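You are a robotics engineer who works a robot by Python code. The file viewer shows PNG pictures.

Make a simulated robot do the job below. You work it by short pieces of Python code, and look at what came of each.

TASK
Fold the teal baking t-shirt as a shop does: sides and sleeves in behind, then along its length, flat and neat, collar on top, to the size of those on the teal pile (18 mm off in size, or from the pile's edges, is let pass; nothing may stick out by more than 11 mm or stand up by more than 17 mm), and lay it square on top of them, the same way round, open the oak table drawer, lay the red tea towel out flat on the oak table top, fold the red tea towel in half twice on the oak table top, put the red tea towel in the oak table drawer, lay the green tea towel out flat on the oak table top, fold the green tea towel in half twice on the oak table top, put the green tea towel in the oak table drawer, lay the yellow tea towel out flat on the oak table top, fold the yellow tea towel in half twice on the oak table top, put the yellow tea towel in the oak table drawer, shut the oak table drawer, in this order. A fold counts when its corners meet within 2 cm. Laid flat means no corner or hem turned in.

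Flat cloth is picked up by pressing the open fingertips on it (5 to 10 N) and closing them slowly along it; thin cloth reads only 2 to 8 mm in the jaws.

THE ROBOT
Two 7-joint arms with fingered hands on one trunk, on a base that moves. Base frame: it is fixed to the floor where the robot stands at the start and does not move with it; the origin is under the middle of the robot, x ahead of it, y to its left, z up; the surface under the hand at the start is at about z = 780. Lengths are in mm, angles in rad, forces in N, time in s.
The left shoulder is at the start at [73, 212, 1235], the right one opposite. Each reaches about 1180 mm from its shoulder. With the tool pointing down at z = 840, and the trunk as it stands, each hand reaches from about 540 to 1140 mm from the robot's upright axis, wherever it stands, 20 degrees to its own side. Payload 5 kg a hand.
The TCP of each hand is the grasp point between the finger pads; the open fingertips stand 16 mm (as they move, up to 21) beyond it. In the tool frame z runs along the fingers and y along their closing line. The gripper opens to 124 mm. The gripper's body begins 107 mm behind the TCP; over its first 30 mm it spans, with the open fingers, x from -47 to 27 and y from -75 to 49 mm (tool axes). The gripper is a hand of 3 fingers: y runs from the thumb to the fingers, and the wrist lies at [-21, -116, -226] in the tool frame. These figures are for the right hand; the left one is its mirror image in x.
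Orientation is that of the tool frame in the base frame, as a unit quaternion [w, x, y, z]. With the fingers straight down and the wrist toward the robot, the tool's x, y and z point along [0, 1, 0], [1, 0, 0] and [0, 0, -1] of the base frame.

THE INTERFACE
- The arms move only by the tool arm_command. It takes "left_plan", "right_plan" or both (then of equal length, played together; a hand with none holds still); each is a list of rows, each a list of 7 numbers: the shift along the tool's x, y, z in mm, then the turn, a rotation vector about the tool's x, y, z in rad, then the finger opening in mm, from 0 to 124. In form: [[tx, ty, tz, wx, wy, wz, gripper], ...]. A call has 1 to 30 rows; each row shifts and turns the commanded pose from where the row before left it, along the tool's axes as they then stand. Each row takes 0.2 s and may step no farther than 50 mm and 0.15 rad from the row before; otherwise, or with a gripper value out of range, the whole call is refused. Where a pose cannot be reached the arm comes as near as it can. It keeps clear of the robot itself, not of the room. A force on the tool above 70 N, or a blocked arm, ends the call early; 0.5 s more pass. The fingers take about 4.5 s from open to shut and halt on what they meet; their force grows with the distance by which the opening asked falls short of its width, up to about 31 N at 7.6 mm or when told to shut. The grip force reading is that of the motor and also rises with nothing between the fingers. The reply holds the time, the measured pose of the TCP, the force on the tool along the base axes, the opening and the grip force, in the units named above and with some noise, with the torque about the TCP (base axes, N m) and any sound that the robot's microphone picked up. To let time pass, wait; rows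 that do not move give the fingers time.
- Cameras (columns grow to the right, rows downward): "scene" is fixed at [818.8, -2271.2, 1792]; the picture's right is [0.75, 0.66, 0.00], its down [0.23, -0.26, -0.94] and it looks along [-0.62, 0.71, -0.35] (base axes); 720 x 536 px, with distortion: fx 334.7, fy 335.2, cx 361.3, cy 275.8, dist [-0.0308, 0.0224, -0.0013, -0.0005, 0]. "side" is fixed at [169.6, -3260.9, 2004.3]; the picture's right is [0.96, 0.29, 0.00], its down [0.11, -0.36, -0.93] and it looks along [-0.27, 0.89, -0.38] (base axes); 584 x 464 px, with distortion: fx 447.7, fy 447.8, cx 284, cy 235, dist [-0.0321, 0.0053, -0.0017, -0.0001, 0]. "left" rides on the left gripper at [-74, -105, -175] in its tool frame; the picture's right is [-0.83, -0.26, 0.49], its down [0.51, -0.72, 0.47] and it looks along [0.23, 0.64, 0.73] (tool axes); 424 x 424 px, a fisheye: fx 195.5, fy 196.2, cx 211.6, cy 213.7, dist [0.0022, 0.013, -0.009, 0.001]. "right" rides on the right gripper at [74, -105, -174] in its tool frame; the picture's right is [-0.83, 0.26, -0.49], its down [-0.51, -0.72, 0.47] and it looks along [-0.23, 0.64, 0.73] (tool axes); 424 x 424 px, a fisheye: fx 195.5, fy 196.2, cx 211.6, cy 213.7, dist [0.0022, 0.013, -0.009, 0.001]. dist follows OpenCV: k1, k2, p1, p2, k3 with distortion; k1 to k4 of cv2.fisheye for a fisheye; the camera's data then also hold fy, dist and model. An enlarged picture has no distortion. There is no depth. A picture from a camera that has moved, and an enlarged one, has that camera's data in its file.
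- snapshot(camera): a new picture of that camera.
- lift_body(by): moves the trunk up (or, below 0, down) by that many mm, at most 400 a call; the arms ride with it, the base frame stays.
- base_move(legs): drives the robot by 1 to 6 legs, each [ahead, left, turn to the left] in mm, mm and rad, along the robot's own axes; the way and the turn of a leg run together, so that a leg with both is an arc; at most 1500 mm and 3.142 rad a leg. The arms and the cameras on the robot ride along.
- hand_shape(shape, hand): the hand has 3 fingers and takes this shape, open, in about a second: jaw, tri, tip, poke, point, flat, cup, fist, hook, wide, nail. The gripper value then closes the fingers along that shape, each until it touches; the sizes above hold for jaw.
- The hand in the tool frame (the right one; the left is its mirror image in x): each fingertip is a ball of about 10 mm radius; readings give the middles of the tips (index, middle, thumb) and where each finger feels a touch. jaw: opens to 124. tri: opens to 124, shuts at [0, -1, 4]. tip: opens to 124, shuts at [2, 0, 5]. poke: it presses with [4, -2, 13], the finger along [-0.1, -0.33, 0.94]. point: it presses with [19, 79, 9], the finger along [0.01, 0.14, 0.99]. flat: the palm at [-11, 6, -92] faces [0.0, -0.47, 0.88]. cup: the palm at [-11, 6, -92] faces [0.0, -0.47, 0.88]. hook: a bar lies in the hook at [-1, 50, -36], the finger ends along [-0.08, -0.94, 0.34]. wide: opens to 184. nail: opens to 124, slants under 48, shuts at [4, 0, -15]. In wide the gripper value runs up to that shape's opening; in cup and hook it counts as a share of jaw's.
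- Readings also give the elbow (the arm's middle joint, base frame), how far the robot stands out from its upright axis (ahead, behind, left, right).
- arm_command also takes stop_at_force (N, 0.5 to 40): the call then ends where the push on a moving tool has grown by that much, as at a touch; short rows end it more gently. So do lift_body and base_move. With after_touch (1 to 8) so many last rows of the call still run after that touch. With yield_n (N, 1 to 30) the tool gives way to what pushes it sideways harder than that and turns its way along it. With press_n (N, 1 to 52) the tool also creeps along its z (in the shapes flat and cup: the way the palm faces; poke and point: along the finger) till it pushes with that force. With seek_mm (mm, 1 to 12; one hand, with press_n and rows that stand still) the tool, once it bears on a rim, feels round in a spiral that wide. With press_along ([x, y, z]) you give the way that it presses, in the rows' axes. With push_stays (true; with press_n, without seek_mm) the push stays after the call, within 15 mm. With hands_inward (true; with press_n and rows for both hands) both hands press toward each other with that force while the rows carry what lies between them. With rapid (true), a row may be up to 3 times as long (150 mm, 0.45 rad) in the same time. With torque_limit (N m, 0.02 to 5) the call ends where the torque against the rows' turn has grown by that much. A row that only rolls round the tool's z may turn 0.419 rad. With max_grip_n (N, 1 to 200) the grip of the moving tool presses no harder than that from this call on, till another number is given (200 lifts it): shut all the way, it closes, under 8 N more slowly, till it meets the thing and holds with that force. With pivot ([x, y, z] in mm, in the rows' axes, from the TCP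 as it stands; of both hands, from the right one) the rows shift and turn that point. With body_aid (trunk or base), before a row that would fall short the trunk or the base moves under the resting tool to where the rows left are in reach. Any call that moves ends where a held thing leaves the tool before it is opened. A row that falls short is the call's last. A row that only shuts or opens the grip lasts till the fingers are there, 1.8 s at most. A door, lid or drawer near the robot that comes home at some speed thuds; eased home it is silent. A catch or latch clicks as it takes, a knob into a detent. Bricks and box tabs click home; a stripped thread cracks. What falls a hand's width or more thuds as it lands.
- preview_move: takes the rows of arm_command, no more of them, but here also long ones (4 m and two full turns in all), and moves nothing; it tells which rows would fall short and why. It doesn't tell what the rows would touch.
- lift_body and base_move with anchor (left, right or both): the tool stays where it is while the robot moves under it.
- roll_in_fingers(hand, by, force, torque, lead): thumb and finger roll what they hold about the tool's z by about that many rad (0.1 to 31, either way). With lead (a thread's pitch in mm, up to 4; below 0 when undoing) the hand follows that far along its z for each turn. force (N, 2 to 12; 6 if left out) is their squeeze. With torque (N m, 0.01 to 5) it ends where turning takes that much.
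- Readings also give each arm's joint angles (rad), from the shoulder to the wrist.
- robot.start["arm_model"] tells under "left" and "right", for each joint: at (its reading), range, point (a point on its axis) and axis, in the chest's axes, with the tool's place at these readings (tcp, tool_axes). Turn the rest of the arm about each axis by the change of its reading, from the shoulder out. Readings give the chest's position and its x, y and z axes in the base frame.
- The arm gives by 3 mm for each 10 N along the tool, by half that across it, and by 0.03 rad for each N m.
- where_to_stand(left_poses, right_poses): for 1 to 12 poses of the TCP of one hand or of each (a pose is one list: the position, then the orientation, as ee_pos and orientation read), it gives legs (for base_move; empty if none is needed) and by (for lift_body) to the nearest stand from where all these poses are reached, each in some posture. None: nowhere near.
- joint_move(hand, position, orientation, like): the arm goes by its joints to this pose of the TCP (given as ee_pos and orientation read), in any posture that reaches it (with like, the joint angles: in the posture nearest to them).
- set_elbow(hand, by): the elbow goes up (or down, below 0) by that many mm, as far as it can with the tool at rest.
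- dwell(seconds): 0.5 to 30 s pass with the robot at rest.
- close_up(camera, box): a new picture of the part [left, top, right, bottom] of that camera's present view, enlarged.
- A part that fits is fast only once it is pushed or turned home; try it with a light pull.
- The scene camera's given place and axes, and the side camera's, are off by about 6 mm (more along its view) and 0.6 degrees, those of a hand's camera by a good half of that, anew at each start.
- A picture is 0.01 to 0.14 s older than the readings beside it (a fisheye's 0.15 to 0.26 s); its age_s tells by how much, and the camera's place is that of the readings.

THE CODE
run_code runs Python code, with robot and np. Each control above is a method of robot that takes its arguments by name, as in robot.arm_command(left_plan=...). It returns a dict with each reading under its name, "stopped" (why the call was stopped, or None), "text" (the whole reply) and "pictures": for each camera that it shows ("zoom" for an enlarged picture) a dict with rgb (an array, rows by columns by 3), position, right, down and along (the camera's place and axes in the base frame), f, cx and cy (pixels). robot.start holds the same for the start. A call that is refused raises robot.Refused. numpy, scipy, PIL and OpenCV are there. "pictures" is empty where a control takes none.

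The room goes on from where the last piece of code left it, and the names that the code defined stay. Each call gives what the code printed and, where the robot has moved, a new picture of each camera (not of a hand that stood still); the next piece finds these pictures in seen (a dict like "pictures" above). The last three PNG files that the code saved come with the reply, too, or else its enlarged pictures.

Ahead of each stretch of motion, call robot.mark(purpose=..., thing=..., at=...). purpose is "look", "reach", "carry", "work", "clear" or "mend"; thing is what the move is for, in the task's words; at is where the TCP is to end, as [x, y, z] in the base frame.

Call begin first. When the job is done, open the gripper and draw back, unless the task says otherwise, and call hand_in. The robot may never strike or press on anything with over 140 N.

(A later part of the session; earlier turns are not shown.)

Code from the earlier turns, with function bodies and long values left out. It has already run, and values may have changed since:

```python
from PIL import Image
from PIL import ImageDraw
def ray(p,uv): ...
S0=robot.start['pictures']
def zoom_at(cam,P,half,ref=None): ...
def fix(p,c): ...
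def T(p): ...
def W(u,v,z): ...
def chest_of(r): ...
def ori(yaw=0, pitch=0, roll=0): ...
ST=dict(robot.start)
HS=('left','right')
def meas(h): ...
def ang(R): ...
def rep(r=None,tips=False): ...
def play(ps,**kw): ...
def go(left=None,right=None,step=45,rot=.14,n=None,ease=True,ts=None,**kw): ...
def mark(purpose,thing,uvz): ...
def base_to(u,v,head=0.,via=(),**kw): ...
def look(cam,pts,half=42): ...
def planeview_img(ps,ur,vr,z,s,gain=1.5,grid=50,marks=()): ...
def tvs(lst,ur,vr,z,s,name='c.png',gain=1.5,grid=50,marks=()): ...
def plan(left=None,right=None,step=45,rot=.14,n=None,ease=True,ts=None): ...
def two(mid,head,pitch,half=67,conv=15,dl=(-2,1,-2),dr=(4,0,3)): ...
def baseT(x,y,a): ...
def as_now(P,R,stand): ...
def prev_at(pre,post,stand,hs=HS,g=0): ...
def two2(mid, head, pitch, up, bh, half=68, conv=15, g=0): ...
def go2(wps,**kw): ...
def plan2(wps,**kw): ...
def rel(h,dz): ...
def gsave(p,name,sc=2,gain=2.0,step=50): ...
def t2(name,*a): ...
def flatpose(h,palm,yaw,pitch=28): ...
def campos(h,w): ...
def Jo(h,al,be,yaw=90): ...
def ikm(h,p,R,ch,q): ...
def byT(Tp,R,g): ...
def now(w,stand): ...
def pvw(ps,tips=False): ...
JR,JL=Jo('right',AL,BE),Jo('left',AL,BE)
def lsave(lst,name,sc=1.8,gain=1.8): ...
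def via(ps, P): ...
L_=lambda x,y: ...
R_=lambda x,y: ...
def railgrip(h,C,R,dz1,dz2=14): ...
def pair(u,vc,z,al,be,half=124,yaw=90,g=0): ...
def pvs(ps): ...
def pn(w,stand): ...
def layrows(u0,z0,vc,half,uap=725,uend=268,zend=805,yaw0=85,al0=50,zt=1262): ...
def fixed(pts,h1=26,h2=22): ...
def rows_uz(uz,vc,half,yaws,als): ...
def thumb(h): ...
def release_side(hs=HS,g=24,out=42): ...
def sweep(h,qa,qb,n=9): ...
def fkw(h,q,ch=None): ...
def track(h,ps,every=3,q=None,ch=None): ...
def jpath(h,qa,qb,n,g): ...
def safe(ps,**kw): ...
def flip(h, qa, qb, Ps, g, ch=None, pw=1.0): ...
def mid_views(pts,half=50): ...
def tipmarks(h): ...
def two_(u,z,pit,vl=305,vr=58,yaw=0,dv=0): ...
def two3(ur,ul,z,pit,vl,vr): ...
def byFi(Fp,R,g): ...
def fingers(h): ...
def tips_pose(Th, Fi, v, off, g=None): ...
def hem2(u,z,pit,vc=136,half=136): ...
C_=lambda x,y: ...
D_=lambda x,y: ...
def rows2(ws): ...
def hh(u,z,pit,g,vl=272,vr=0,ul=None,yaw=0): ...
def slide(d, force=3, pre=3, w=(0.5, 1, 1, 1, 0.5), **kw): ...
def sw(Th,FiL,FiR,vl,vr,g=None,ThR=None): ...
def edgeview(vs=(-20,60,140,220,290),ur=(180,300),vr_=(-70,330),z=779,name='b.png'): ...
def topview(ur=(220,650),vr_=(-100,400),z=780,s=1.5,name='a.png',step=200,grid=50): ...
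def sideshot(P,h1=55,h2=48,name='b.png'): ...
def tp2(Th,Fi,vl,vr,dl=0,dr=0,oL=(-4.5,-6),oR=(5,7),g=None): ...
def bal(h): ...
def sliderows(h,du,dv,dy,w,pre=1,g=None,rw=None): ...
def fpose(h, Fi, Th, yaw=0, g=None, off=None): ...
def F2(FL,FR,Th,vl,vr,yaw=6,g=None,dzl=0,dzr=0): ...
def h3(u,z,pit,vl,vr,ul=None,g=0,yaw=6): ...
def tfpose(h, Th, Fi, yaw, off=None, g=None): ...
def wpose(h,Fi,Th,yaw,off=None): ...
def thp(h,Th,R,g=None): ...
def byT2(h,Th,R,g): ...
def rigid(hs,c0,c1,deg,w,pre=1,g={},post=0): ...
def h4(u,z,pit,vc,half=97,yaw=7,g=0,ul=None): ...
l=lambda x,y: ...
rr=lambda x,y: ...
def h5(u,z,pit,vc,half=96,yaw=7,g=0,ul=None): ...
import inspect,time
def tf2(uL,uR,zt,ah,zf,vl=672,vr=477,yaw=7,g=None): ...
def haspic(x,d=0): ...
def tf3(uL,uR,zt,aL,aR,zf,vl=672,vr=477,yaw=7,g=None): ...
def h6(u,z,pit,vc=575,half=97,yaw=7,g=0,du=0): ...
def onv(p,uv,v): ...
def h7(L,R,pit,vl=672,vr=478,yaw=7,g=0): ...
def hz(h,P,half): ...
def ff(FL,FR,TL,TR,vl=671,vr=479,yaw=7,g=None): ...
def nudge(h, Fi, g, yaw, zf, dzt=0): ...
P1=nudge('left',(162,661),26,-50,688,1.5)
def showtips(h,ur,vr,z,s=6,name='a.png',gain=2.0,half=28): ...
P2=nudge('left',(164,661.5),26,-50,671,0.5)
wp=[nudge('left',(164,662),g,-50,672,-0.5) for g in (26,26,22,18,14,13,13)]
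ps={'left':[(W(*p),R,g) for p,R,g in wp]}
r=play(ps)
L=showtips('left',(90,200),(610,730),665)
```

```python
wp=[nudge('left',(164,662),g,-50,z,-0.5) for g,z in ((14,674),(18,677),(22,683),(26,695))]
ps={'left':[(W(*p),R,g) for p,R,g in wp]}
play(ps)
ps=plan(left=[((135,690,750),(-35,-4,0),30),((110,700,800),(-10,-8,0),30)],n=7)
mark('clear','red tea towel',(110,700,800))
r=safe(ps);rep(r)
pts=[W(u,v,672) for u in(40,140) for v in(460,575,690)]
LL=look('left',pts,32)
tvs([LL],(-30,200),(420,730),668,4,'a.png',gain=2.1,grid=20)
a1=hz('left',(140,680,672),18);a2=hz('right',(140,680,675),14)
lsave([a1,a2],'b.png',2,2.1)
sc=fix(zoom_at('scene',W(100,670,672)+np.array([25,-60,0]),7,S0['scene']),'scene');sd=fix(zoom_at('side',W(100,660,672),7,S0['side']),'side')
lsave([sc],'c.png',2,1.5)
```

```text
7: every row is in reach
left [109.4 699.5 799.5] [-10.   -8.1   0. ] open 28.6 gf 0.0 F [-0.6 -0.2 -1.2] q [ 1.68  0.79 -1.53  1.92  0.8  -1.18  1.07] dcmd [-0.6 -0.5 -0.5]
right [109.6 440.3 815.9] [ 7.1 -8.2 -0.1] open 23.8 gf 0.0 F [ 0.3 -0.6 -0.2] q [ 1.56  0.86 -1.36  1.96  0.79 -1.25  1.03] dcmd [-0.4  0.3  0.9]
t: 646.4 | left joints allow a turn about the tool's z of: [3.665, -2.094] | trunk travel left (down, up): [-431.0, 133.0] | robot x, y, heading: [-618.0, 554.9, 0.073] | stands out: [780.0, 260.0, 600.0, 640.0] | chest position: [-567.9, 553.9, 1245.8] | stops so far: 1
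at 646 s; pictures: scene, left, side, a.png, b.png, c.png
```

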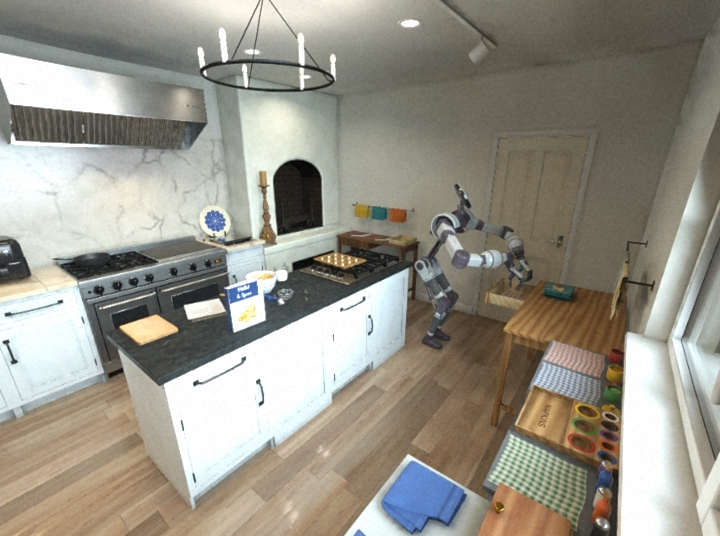

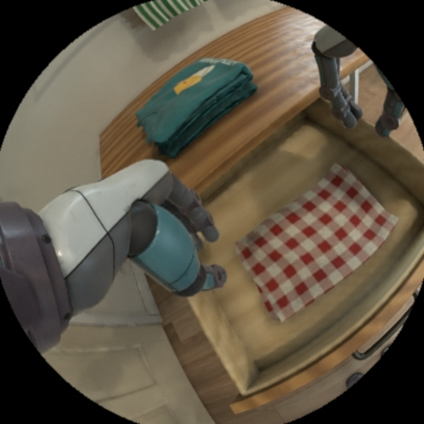

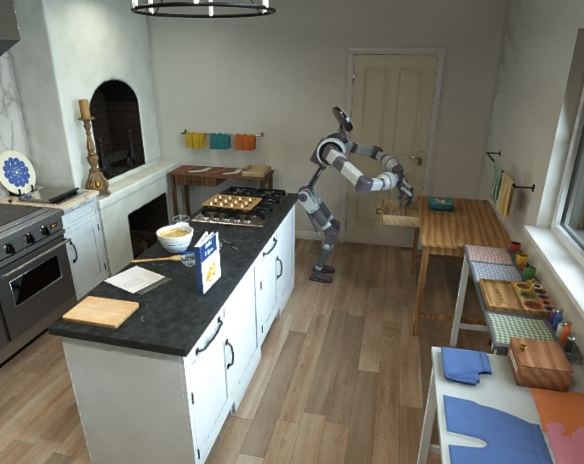

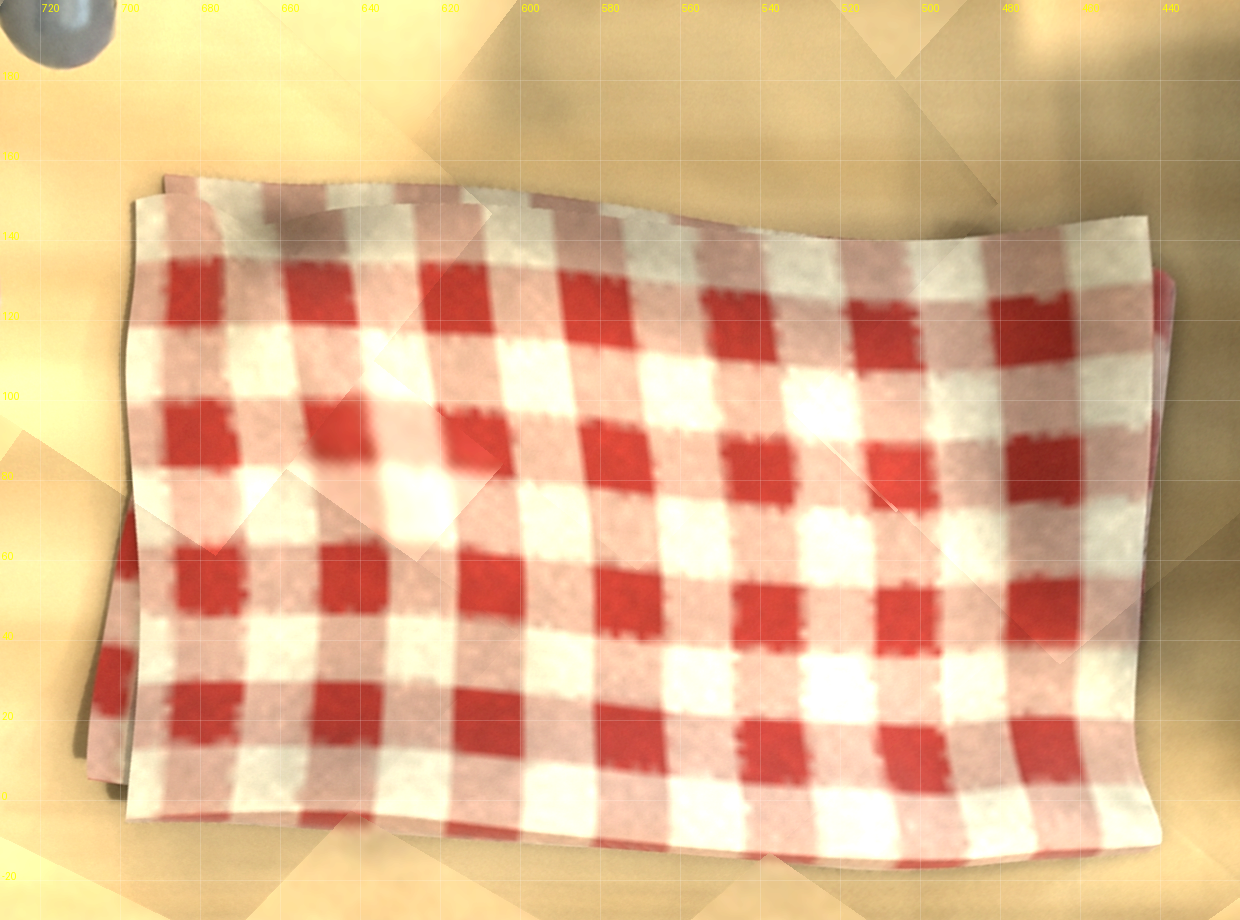

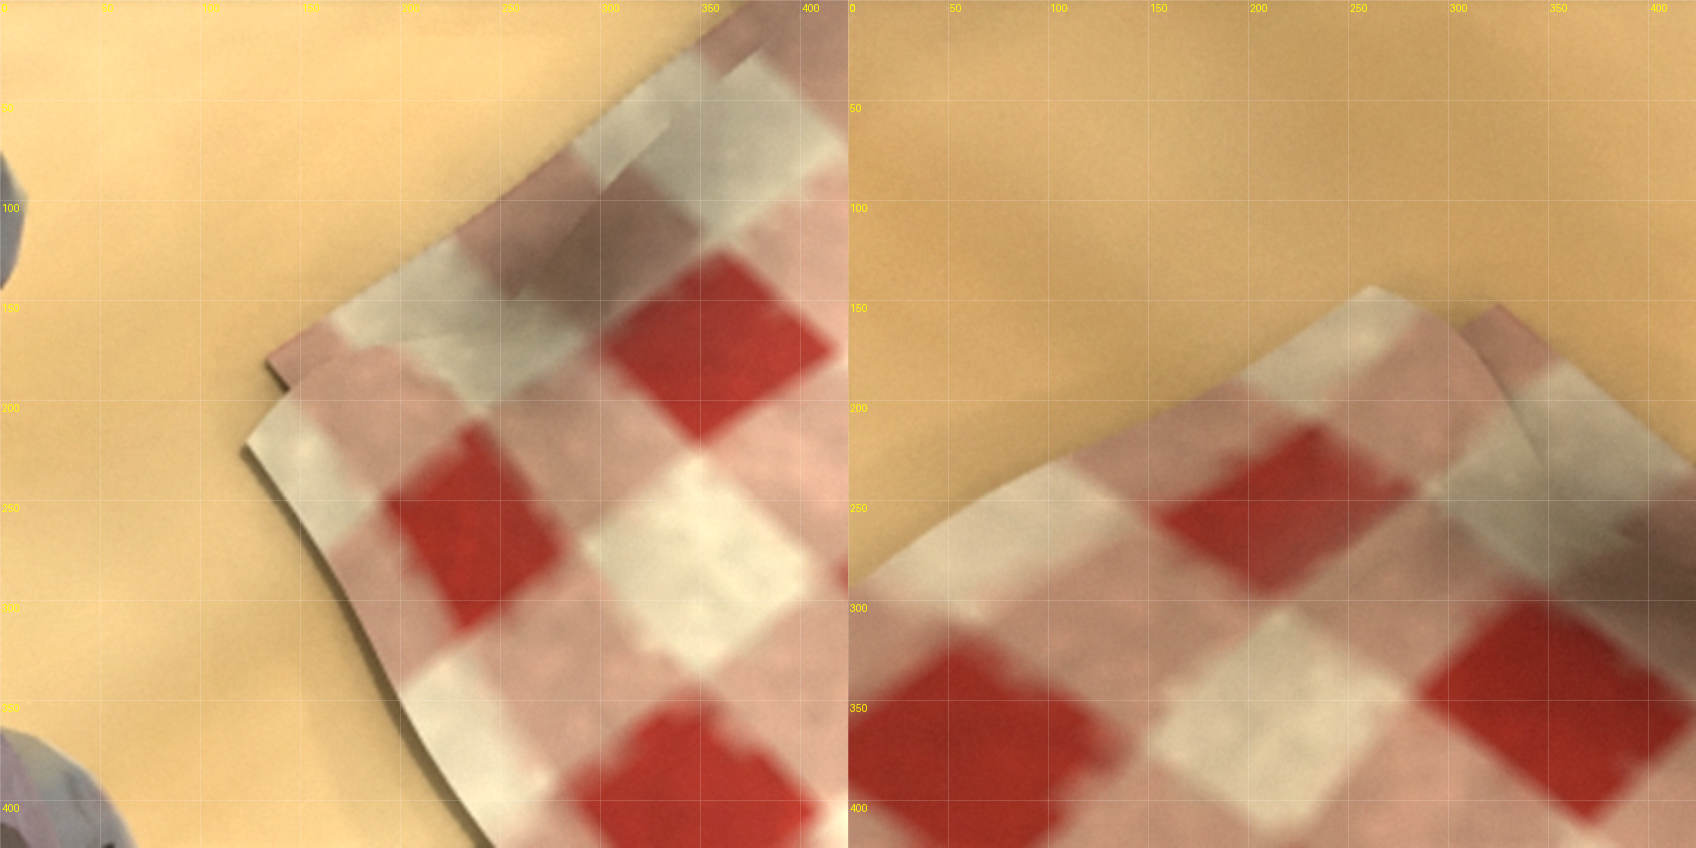

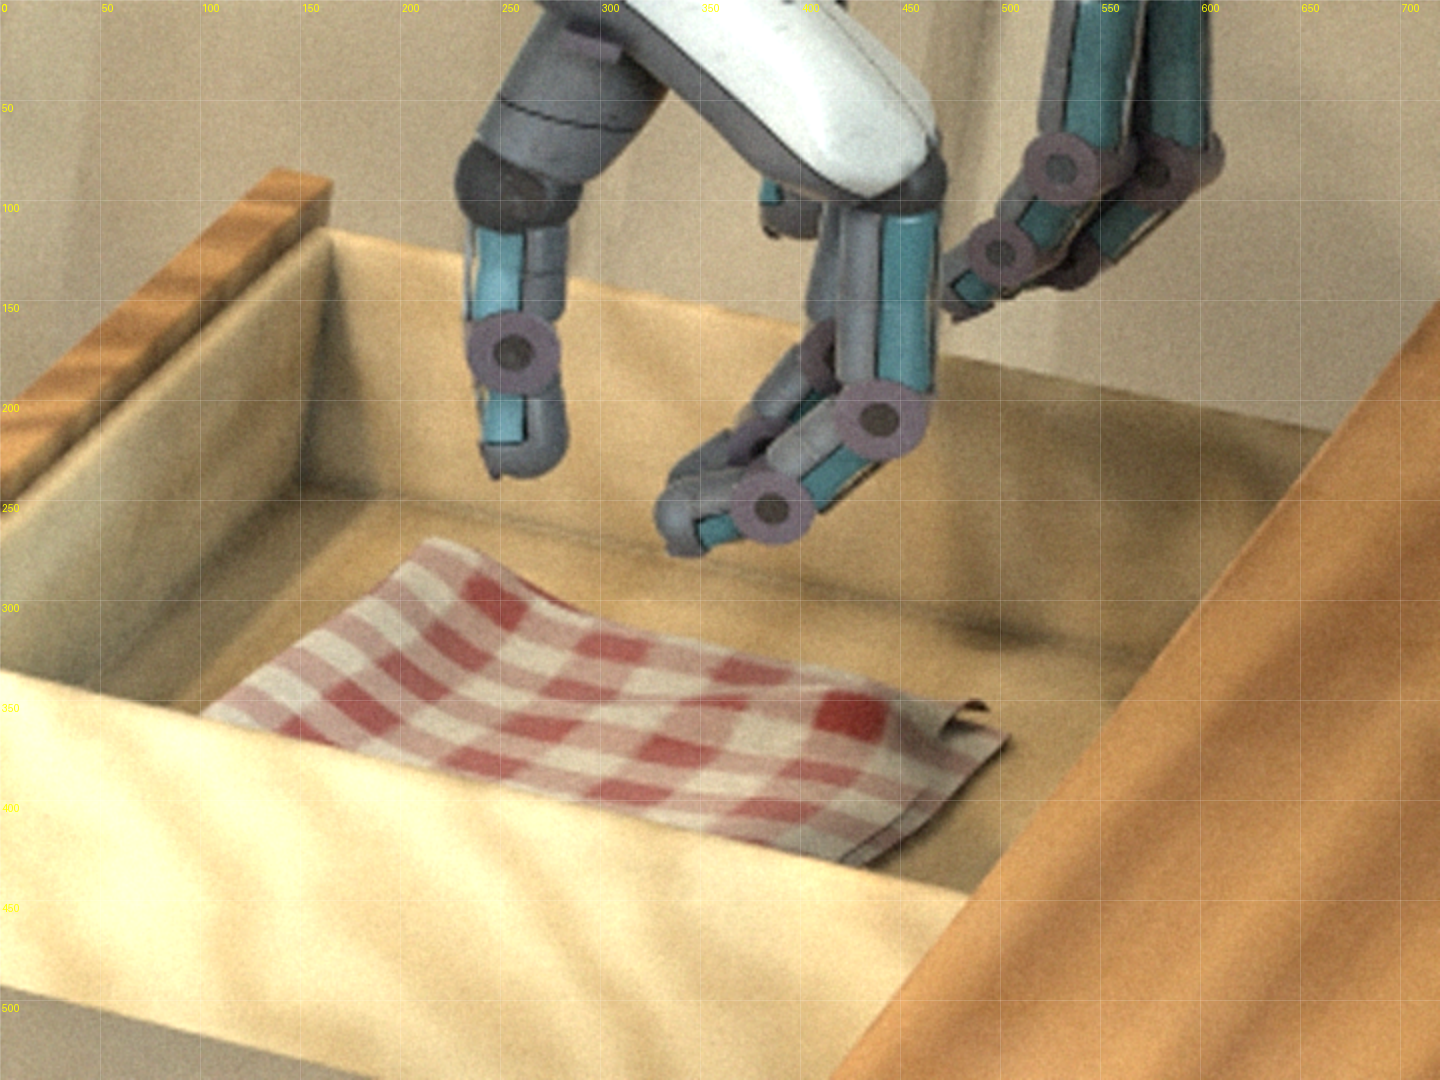

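```python
print(ang(JR),ang(JL))
```

```text
[125.30174709  15.08132346 -69.82386881] [-125.30174709   15.08132346   69.82386881]
at 646 s; pictures: none, as the robot has not moved
```

```python
gl=hz('left',(755,310,1030),45);gr=hz('right',(755,310,1030),45)
sc=fix(zoom_at('scene',W(755,300,1000)+np.array([25,-60,0]),22,S0['scene']),'scene');sd=fix(zoom_at('side',W(755,300,1020),22,S0['side']),'side')
lsave([gl,gr],'a.png',2,1.4);lsave([sc],'b.png',2,1.3);lsave([sd],'c.png',2.2,1.3)
```

```text
at 646 s; pictures: a.png, b.png, c.png
```

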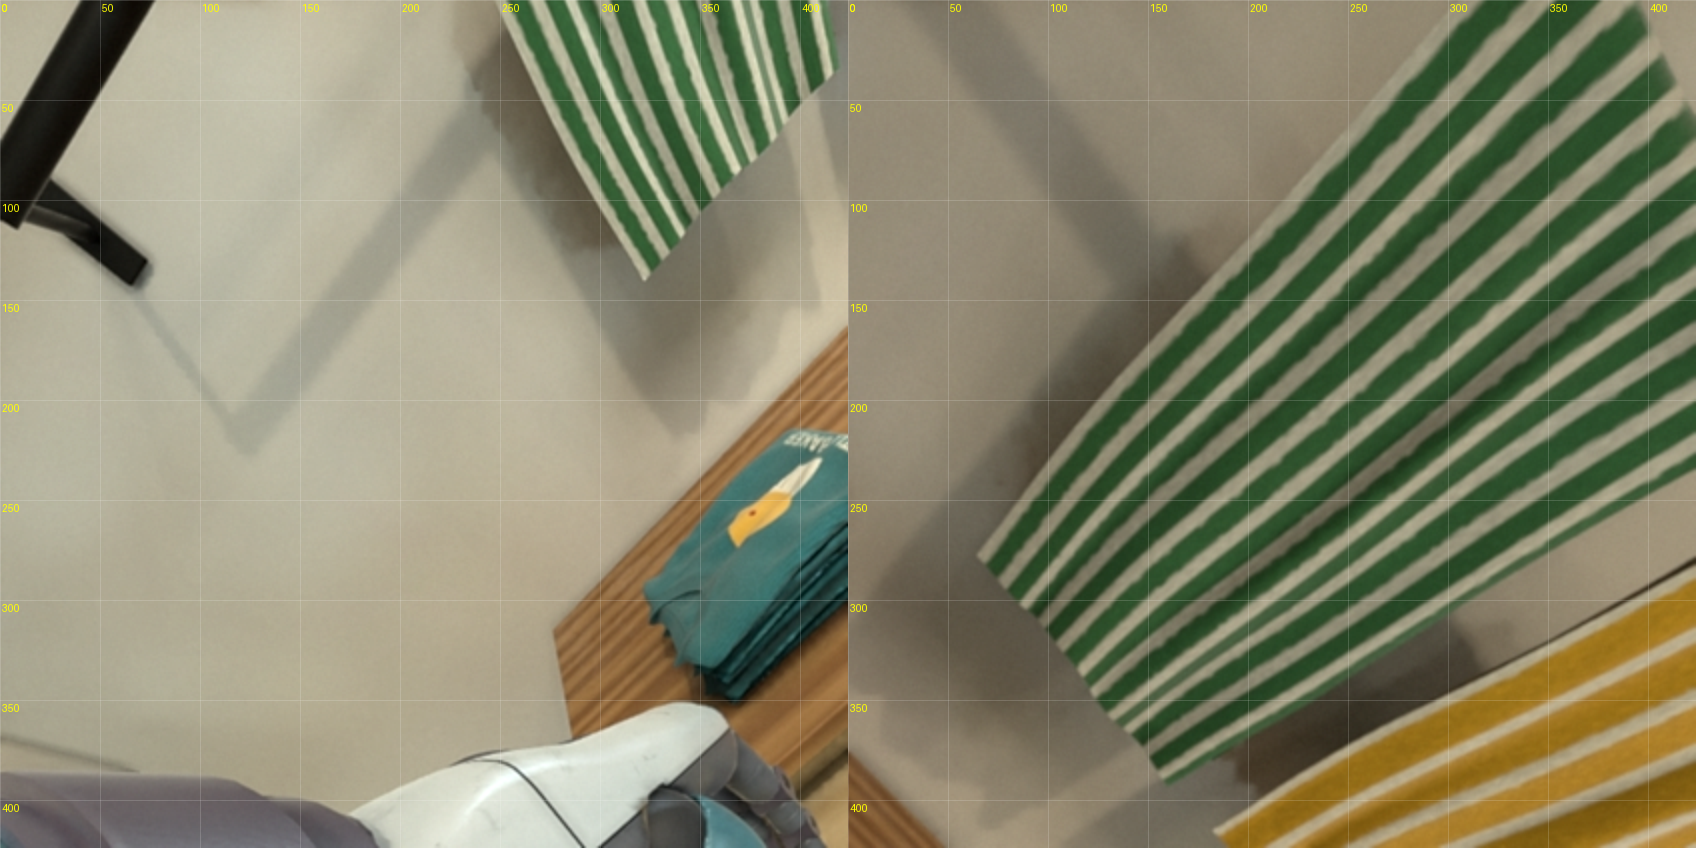

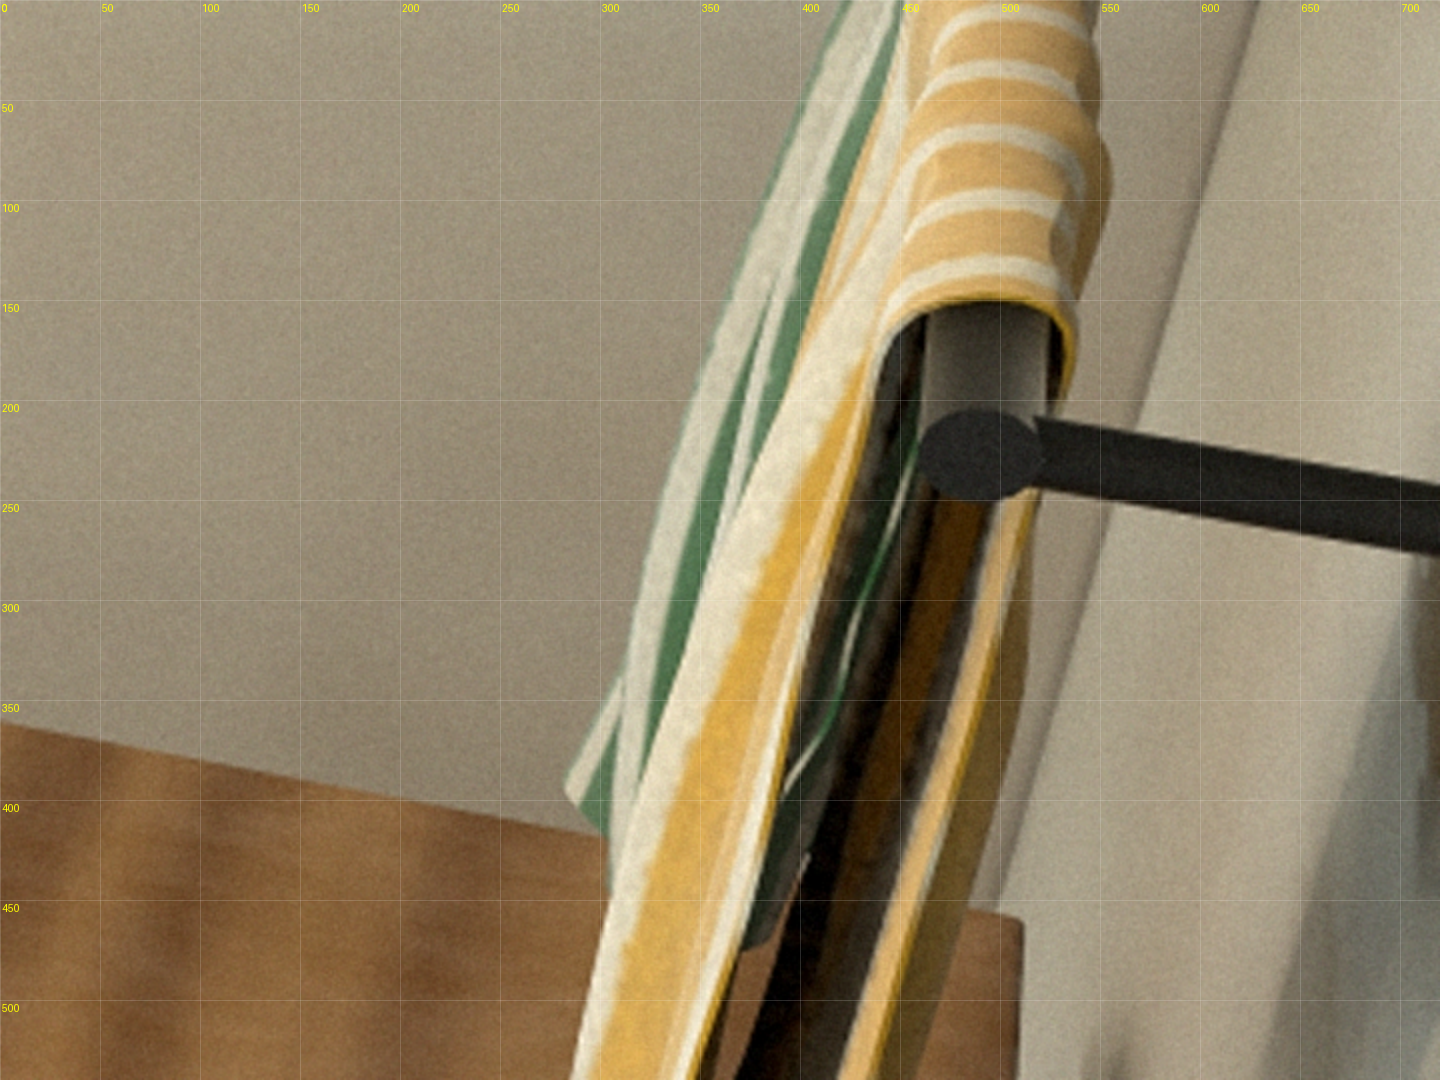

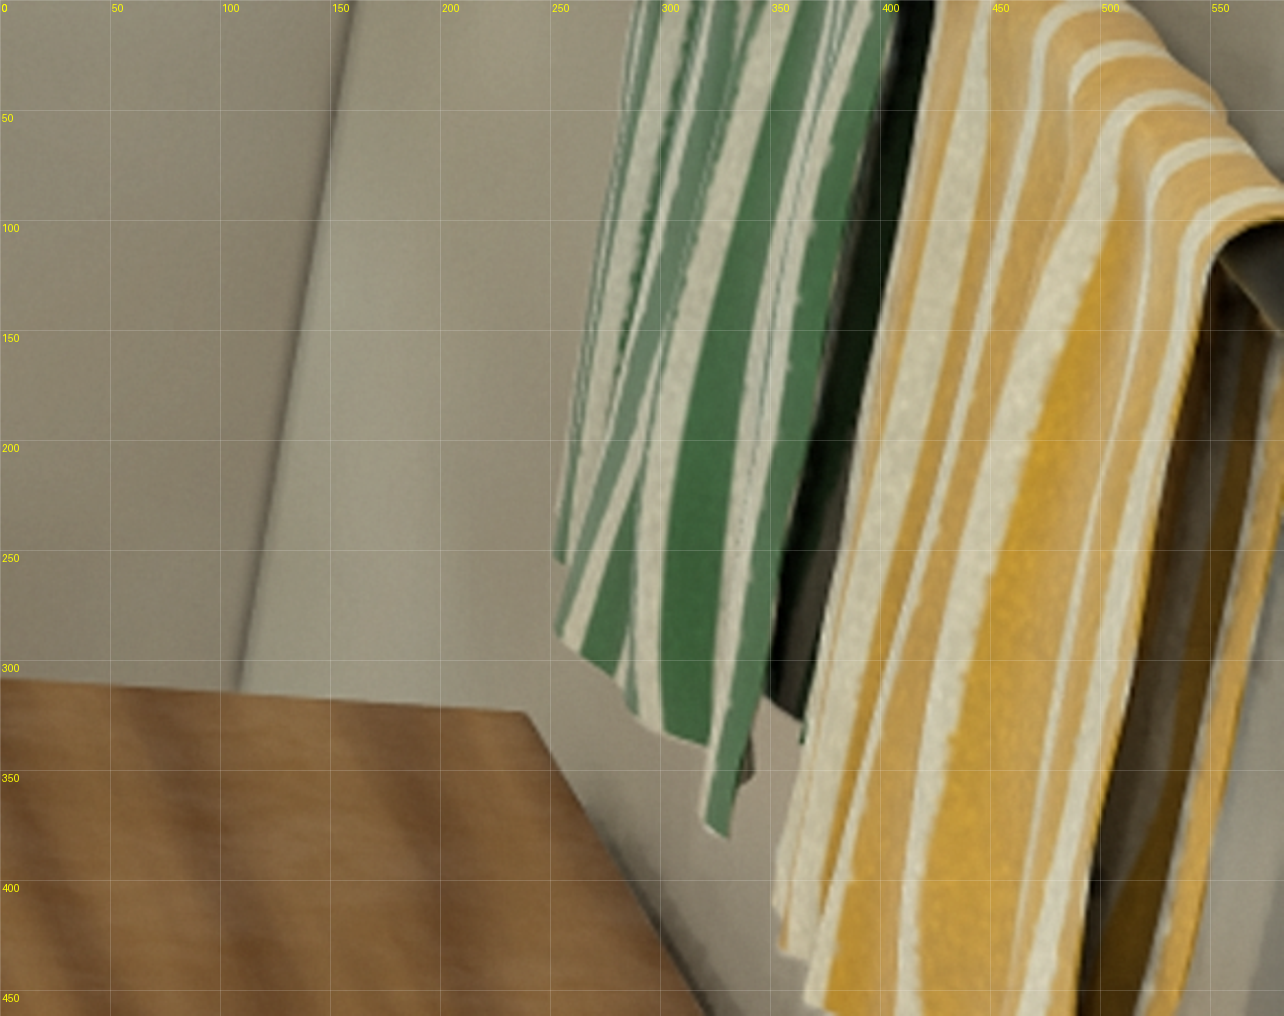

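```python
t2('left corner',(gl,(322,140)),(gr,(64,277)));t2('right corner',(gr,(160,393)),(sd,(330,381)));t2('right corner',(gl,(418,33)),(sd,(330,381)))
print('left by side',onv(sd,(252,255),450).round(),onv(sd,(252,290),380).round(), 'back right',onv(sd,(364,338),165).round())
def onu(p,uv,u):
    o,d=ray(p,uv);o=T(o);d=T(d);return o+d*(u-o[0])/d[0]
for u in (745,760): print(onu(gl,(322,140),u).round(),onu(gr,(64,277),u).round(),onu(gr,(160,393),u).round())
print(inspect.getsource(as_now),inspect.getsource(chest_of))
for k in ['stand','SR','standR','STD']: print(k,globals().get(k))
```

```text
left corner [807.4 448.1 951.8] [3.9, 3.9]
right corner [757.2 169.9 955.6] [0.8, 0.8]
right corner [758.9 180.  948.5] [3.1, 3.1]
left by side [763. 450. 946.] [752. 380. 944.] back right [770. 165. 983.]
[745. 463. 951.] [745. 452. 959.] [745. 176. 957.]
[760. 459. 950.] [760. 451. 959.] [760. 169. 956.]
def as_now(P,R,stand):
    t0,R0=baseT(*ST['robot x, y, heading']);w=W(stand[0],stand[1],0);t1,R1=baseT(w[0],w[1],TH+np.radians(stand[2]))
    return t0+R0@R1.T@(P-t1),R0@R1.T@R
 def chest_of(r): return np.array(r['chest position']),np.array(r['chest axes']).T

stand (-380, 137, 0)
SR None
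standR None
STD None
at 646 s; pictures: none, as the robot has not moved
```

```python
SG=(-240,312,0)
def both(u,vl,vr,z,al,be,yaw,g): return dict(left=((u,vl,z),Jo('left',al,be,yaw),g),right=((u,vr,z),Jo('right',al,be,yaw),g))
CL=np.array([760,454,952.]);CR=np.array([757,170,955.])
wA=pn(both(500,455,169,965,25,3,15,44),SG)
gL=railgrip('left',CL,JL,14);gR=railgrip('right',CR,JR,14)
for w in gL[0]+gL[1]: print(np.round(w[0]))
wC=[both(560,465,159,985,32,15,30,44),both(620,475,149,990,35,35,55,44),dict(left=((700,480,975),JL,44),right=((700,144,975),JR,44))]
ps=plan2([wA]+[pn(w,SG) for w in wC])
for h in HS: track(h,ps[h],3)
print(pvs(ps))
```

```text
[750. 458. 975.]
[762. 436. 975.]
[761. 419. 975.]
[752. 426. 972.]
[756. 435. 970.]
    l [125. 725. 902.] [-12.   9.   0.] [ 1.7   0.93 -1.45  2.1   0.6  -1.11  1.13] 0 [-230. 1170. 1130.]
    l [155. 745. 967.] [-15.  29.   1.] [ 1.61  1.04 -1.37  2.17  0.25 -0.91  1.23] 0 [-270. 1200. 1130.]
    l [208. 754. 984.] [-33.  43.   9.] [ 1.49  1.06 -1.27  2.02 -0.07 -0.47  1.25] 0 [-290. 1200. 1110.]
    l [247. 761. 989.] [-61.  49.  28.] [ 1.31  0.99 -1.03  1.82 -0.32 -0.02  1.18] 0 [-300. 1190. 1060.]
    l [282. 767. 990.] [-91.  45.  49.] [ 1.28  0.88 -0.89  1.57 -0.39  0.43  0.96] 0 [-270. 1150. 1030.]
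    l [317. 770. 985.] [-110.   32.   63.] [ 1.38  0.79 -0.91  1.33 -0.5   0.76  0.75] 0 [-230. 1120. 1030.]
    l [349. 772. 976.] [-123.   17.   69.] [ 1.49  0.68 -0.94  1.09 -0.6   1.05  0.52] 0 [-180. 1080. 1050.]
    l [353. 772. 975.] [-124.   15.   70.] [ 1.51  0.67 -0.95  1.06 -0.62  1.08  0.49] 0 [-170. 1080. 1050.]
    r [126. 453. 906.] [11.  9.  0.] [ 1.58  0.94 -1.3   2.11  0.6  -1.17  1.09] 0 [-230.   10. 1100.]
    r [159. 458. 966.] [17. 28. -1.] [ 1.51  0.99 -1.24  2.17  0.27 -0.96  1.15] 0 [-250.   -0. 1100.]
    r [211. 450. 984.] [34. 43. -9.] [ 1.42  1.02 -1.17  2.03  0.01 -0.5   1.14] 0 [-280.  -10. 1080.]
    r [251. 443. 989.] [ 62.  49. -28.] [ 1.33  0.98 -1.05  1.82 -0.19 -0.04  1.06] 0 [-280.   -0. 1060.]
    r [286. 439. 990.] [ 92.  45. -49.] [ 1.33  0.89 -0.97  1.58 -0.29  0.39  0.88] 0 [-250.   30. 1040.]
    r [322. 437. 985.] [112.  32. -63.] [ 1.43  0.8  -1.    1.34 -0.42  0.72  0.7 ] 0 [-210.   60. 1050.]
    r [354. 436. 976.] [125.  17. -69.] [ 1.53  0.69 -1.04  1.1  -0.53  1.01  0.49] 0 [-160.  100. 1060.]
    r [358. 436. 975.] [126.  15. -70.] [ 1.55  0.67 -1.04  1.06 -0.54  1.05  0.46] 0 [-160.  100. 1060.]
22: every row is in reach
at 646 s; pictures: scene, side
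```

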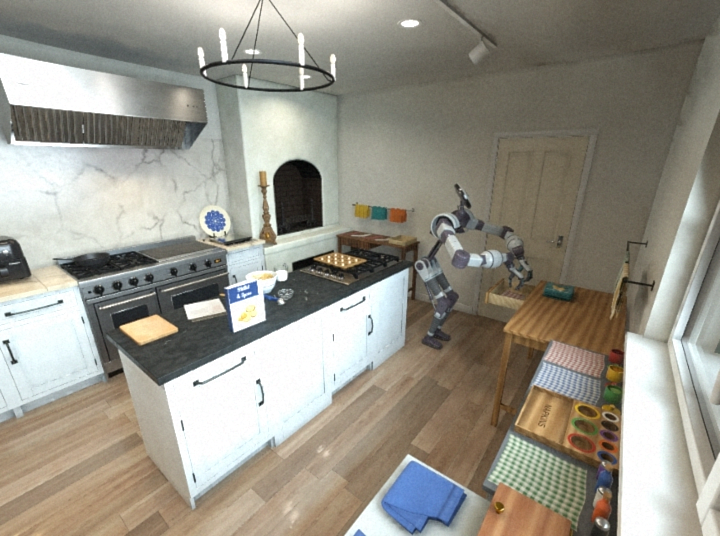

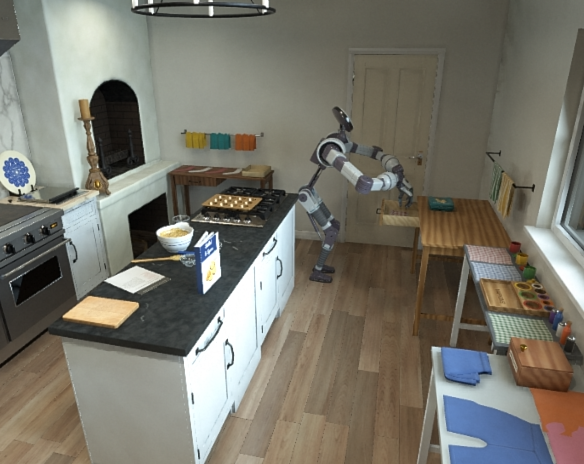

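```python
wC=[both(555,465,159,985,32,15,30,44),both(610,475,149,990,35,35,55,44),dict(left=((675,478,980),JL,44),right=((675,146,980),JR,44))]
ps=plan2([wA]+[pn(w,SG) for w in wC])
mark('reach','green tea towel',(675,478,980))
r=safe(ps);rep(r)
r=base_to(-240,312,0);rep(r)
gl=hz('left',(757,455,975),45);gr=hz('right',(757,170,975),45);gl2=hz('left',(757,170,975),35);gr2=hz('right',(757,455,975),35)
lsave([gl,gr2],'a.png',2,1.4);lsave([gl2,gr],'b.png',2,1.4)
sd=fix(zoom_at('side',W(735,300,980),18,S0['side']),'side');lsave([sd],'c.png',2.2,1.3)
```

```text
22: every row is in reach
left [327.2 768.1 980.2] [-124.7   14.7   69.8] open 42.6 gf 0.0 F [ 0.2 -0.5 -0.9] q [ 1.41  0.68 -0.79  1.18 -0.76  1.07  0.59] dcmd [-0.8 -1.2  0.2]
right [332.6 438.3 980.8] [126.1  15.1 -69.4] open 42.6 gf 0.0 F [ 0.1 -0.4  0.1] q [ 1.49  0.72 -0.97  1.18 -0.61  1.01  0.53] dcmd [-0.2  0.9  0.8]
t: 651.2 | left joints allow a turn about the tool's z of: [2.967, -5.061] | right joints allow a turn about the tool's z of: [4.712, -2.967] | trunk travel left (down, up): [-431.0, 133.0] | robot x, y, heading: [-618.0, 554.9, 0.073] | stands out: [960.0, 260.0, 580.0, 590.0] | chest position: [-568.0, 554.2, 1245.7] | stops so far: 1
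left [676.5 471.5 979.3] [-125.3   14.7   69.7] open 42.6 gf 0.2 F [ 0.6 -0.  -0.3] q [ 1.4   0.68 -0.79  1.18 -0.76  1.07  0.59] dcmd [0. 0. 0.]
right [677.2 141.6 980.3] [125.5  15.1 -69.5] open 42.6 gf 0.0 F [ 0.4 -0.2  0.2] q [ 1.49  0.71 -0.97  1.18 -0.61  1.01  0.52] dcmd [0. 0. 0.]
t: 654.7 | trunk travel left (down, up): [-431.0, 133.0] | robot x, y, heading: [-261.3, 288.4, 0.051] | stands out: [960.0, 260.0, 580.0, 590.0] | chest position: [-204.7, 290.9, 1245.8] | stops so far: 1
at 655 s; pictures: scene, right, left, side, a.png, b.png, c.png
```

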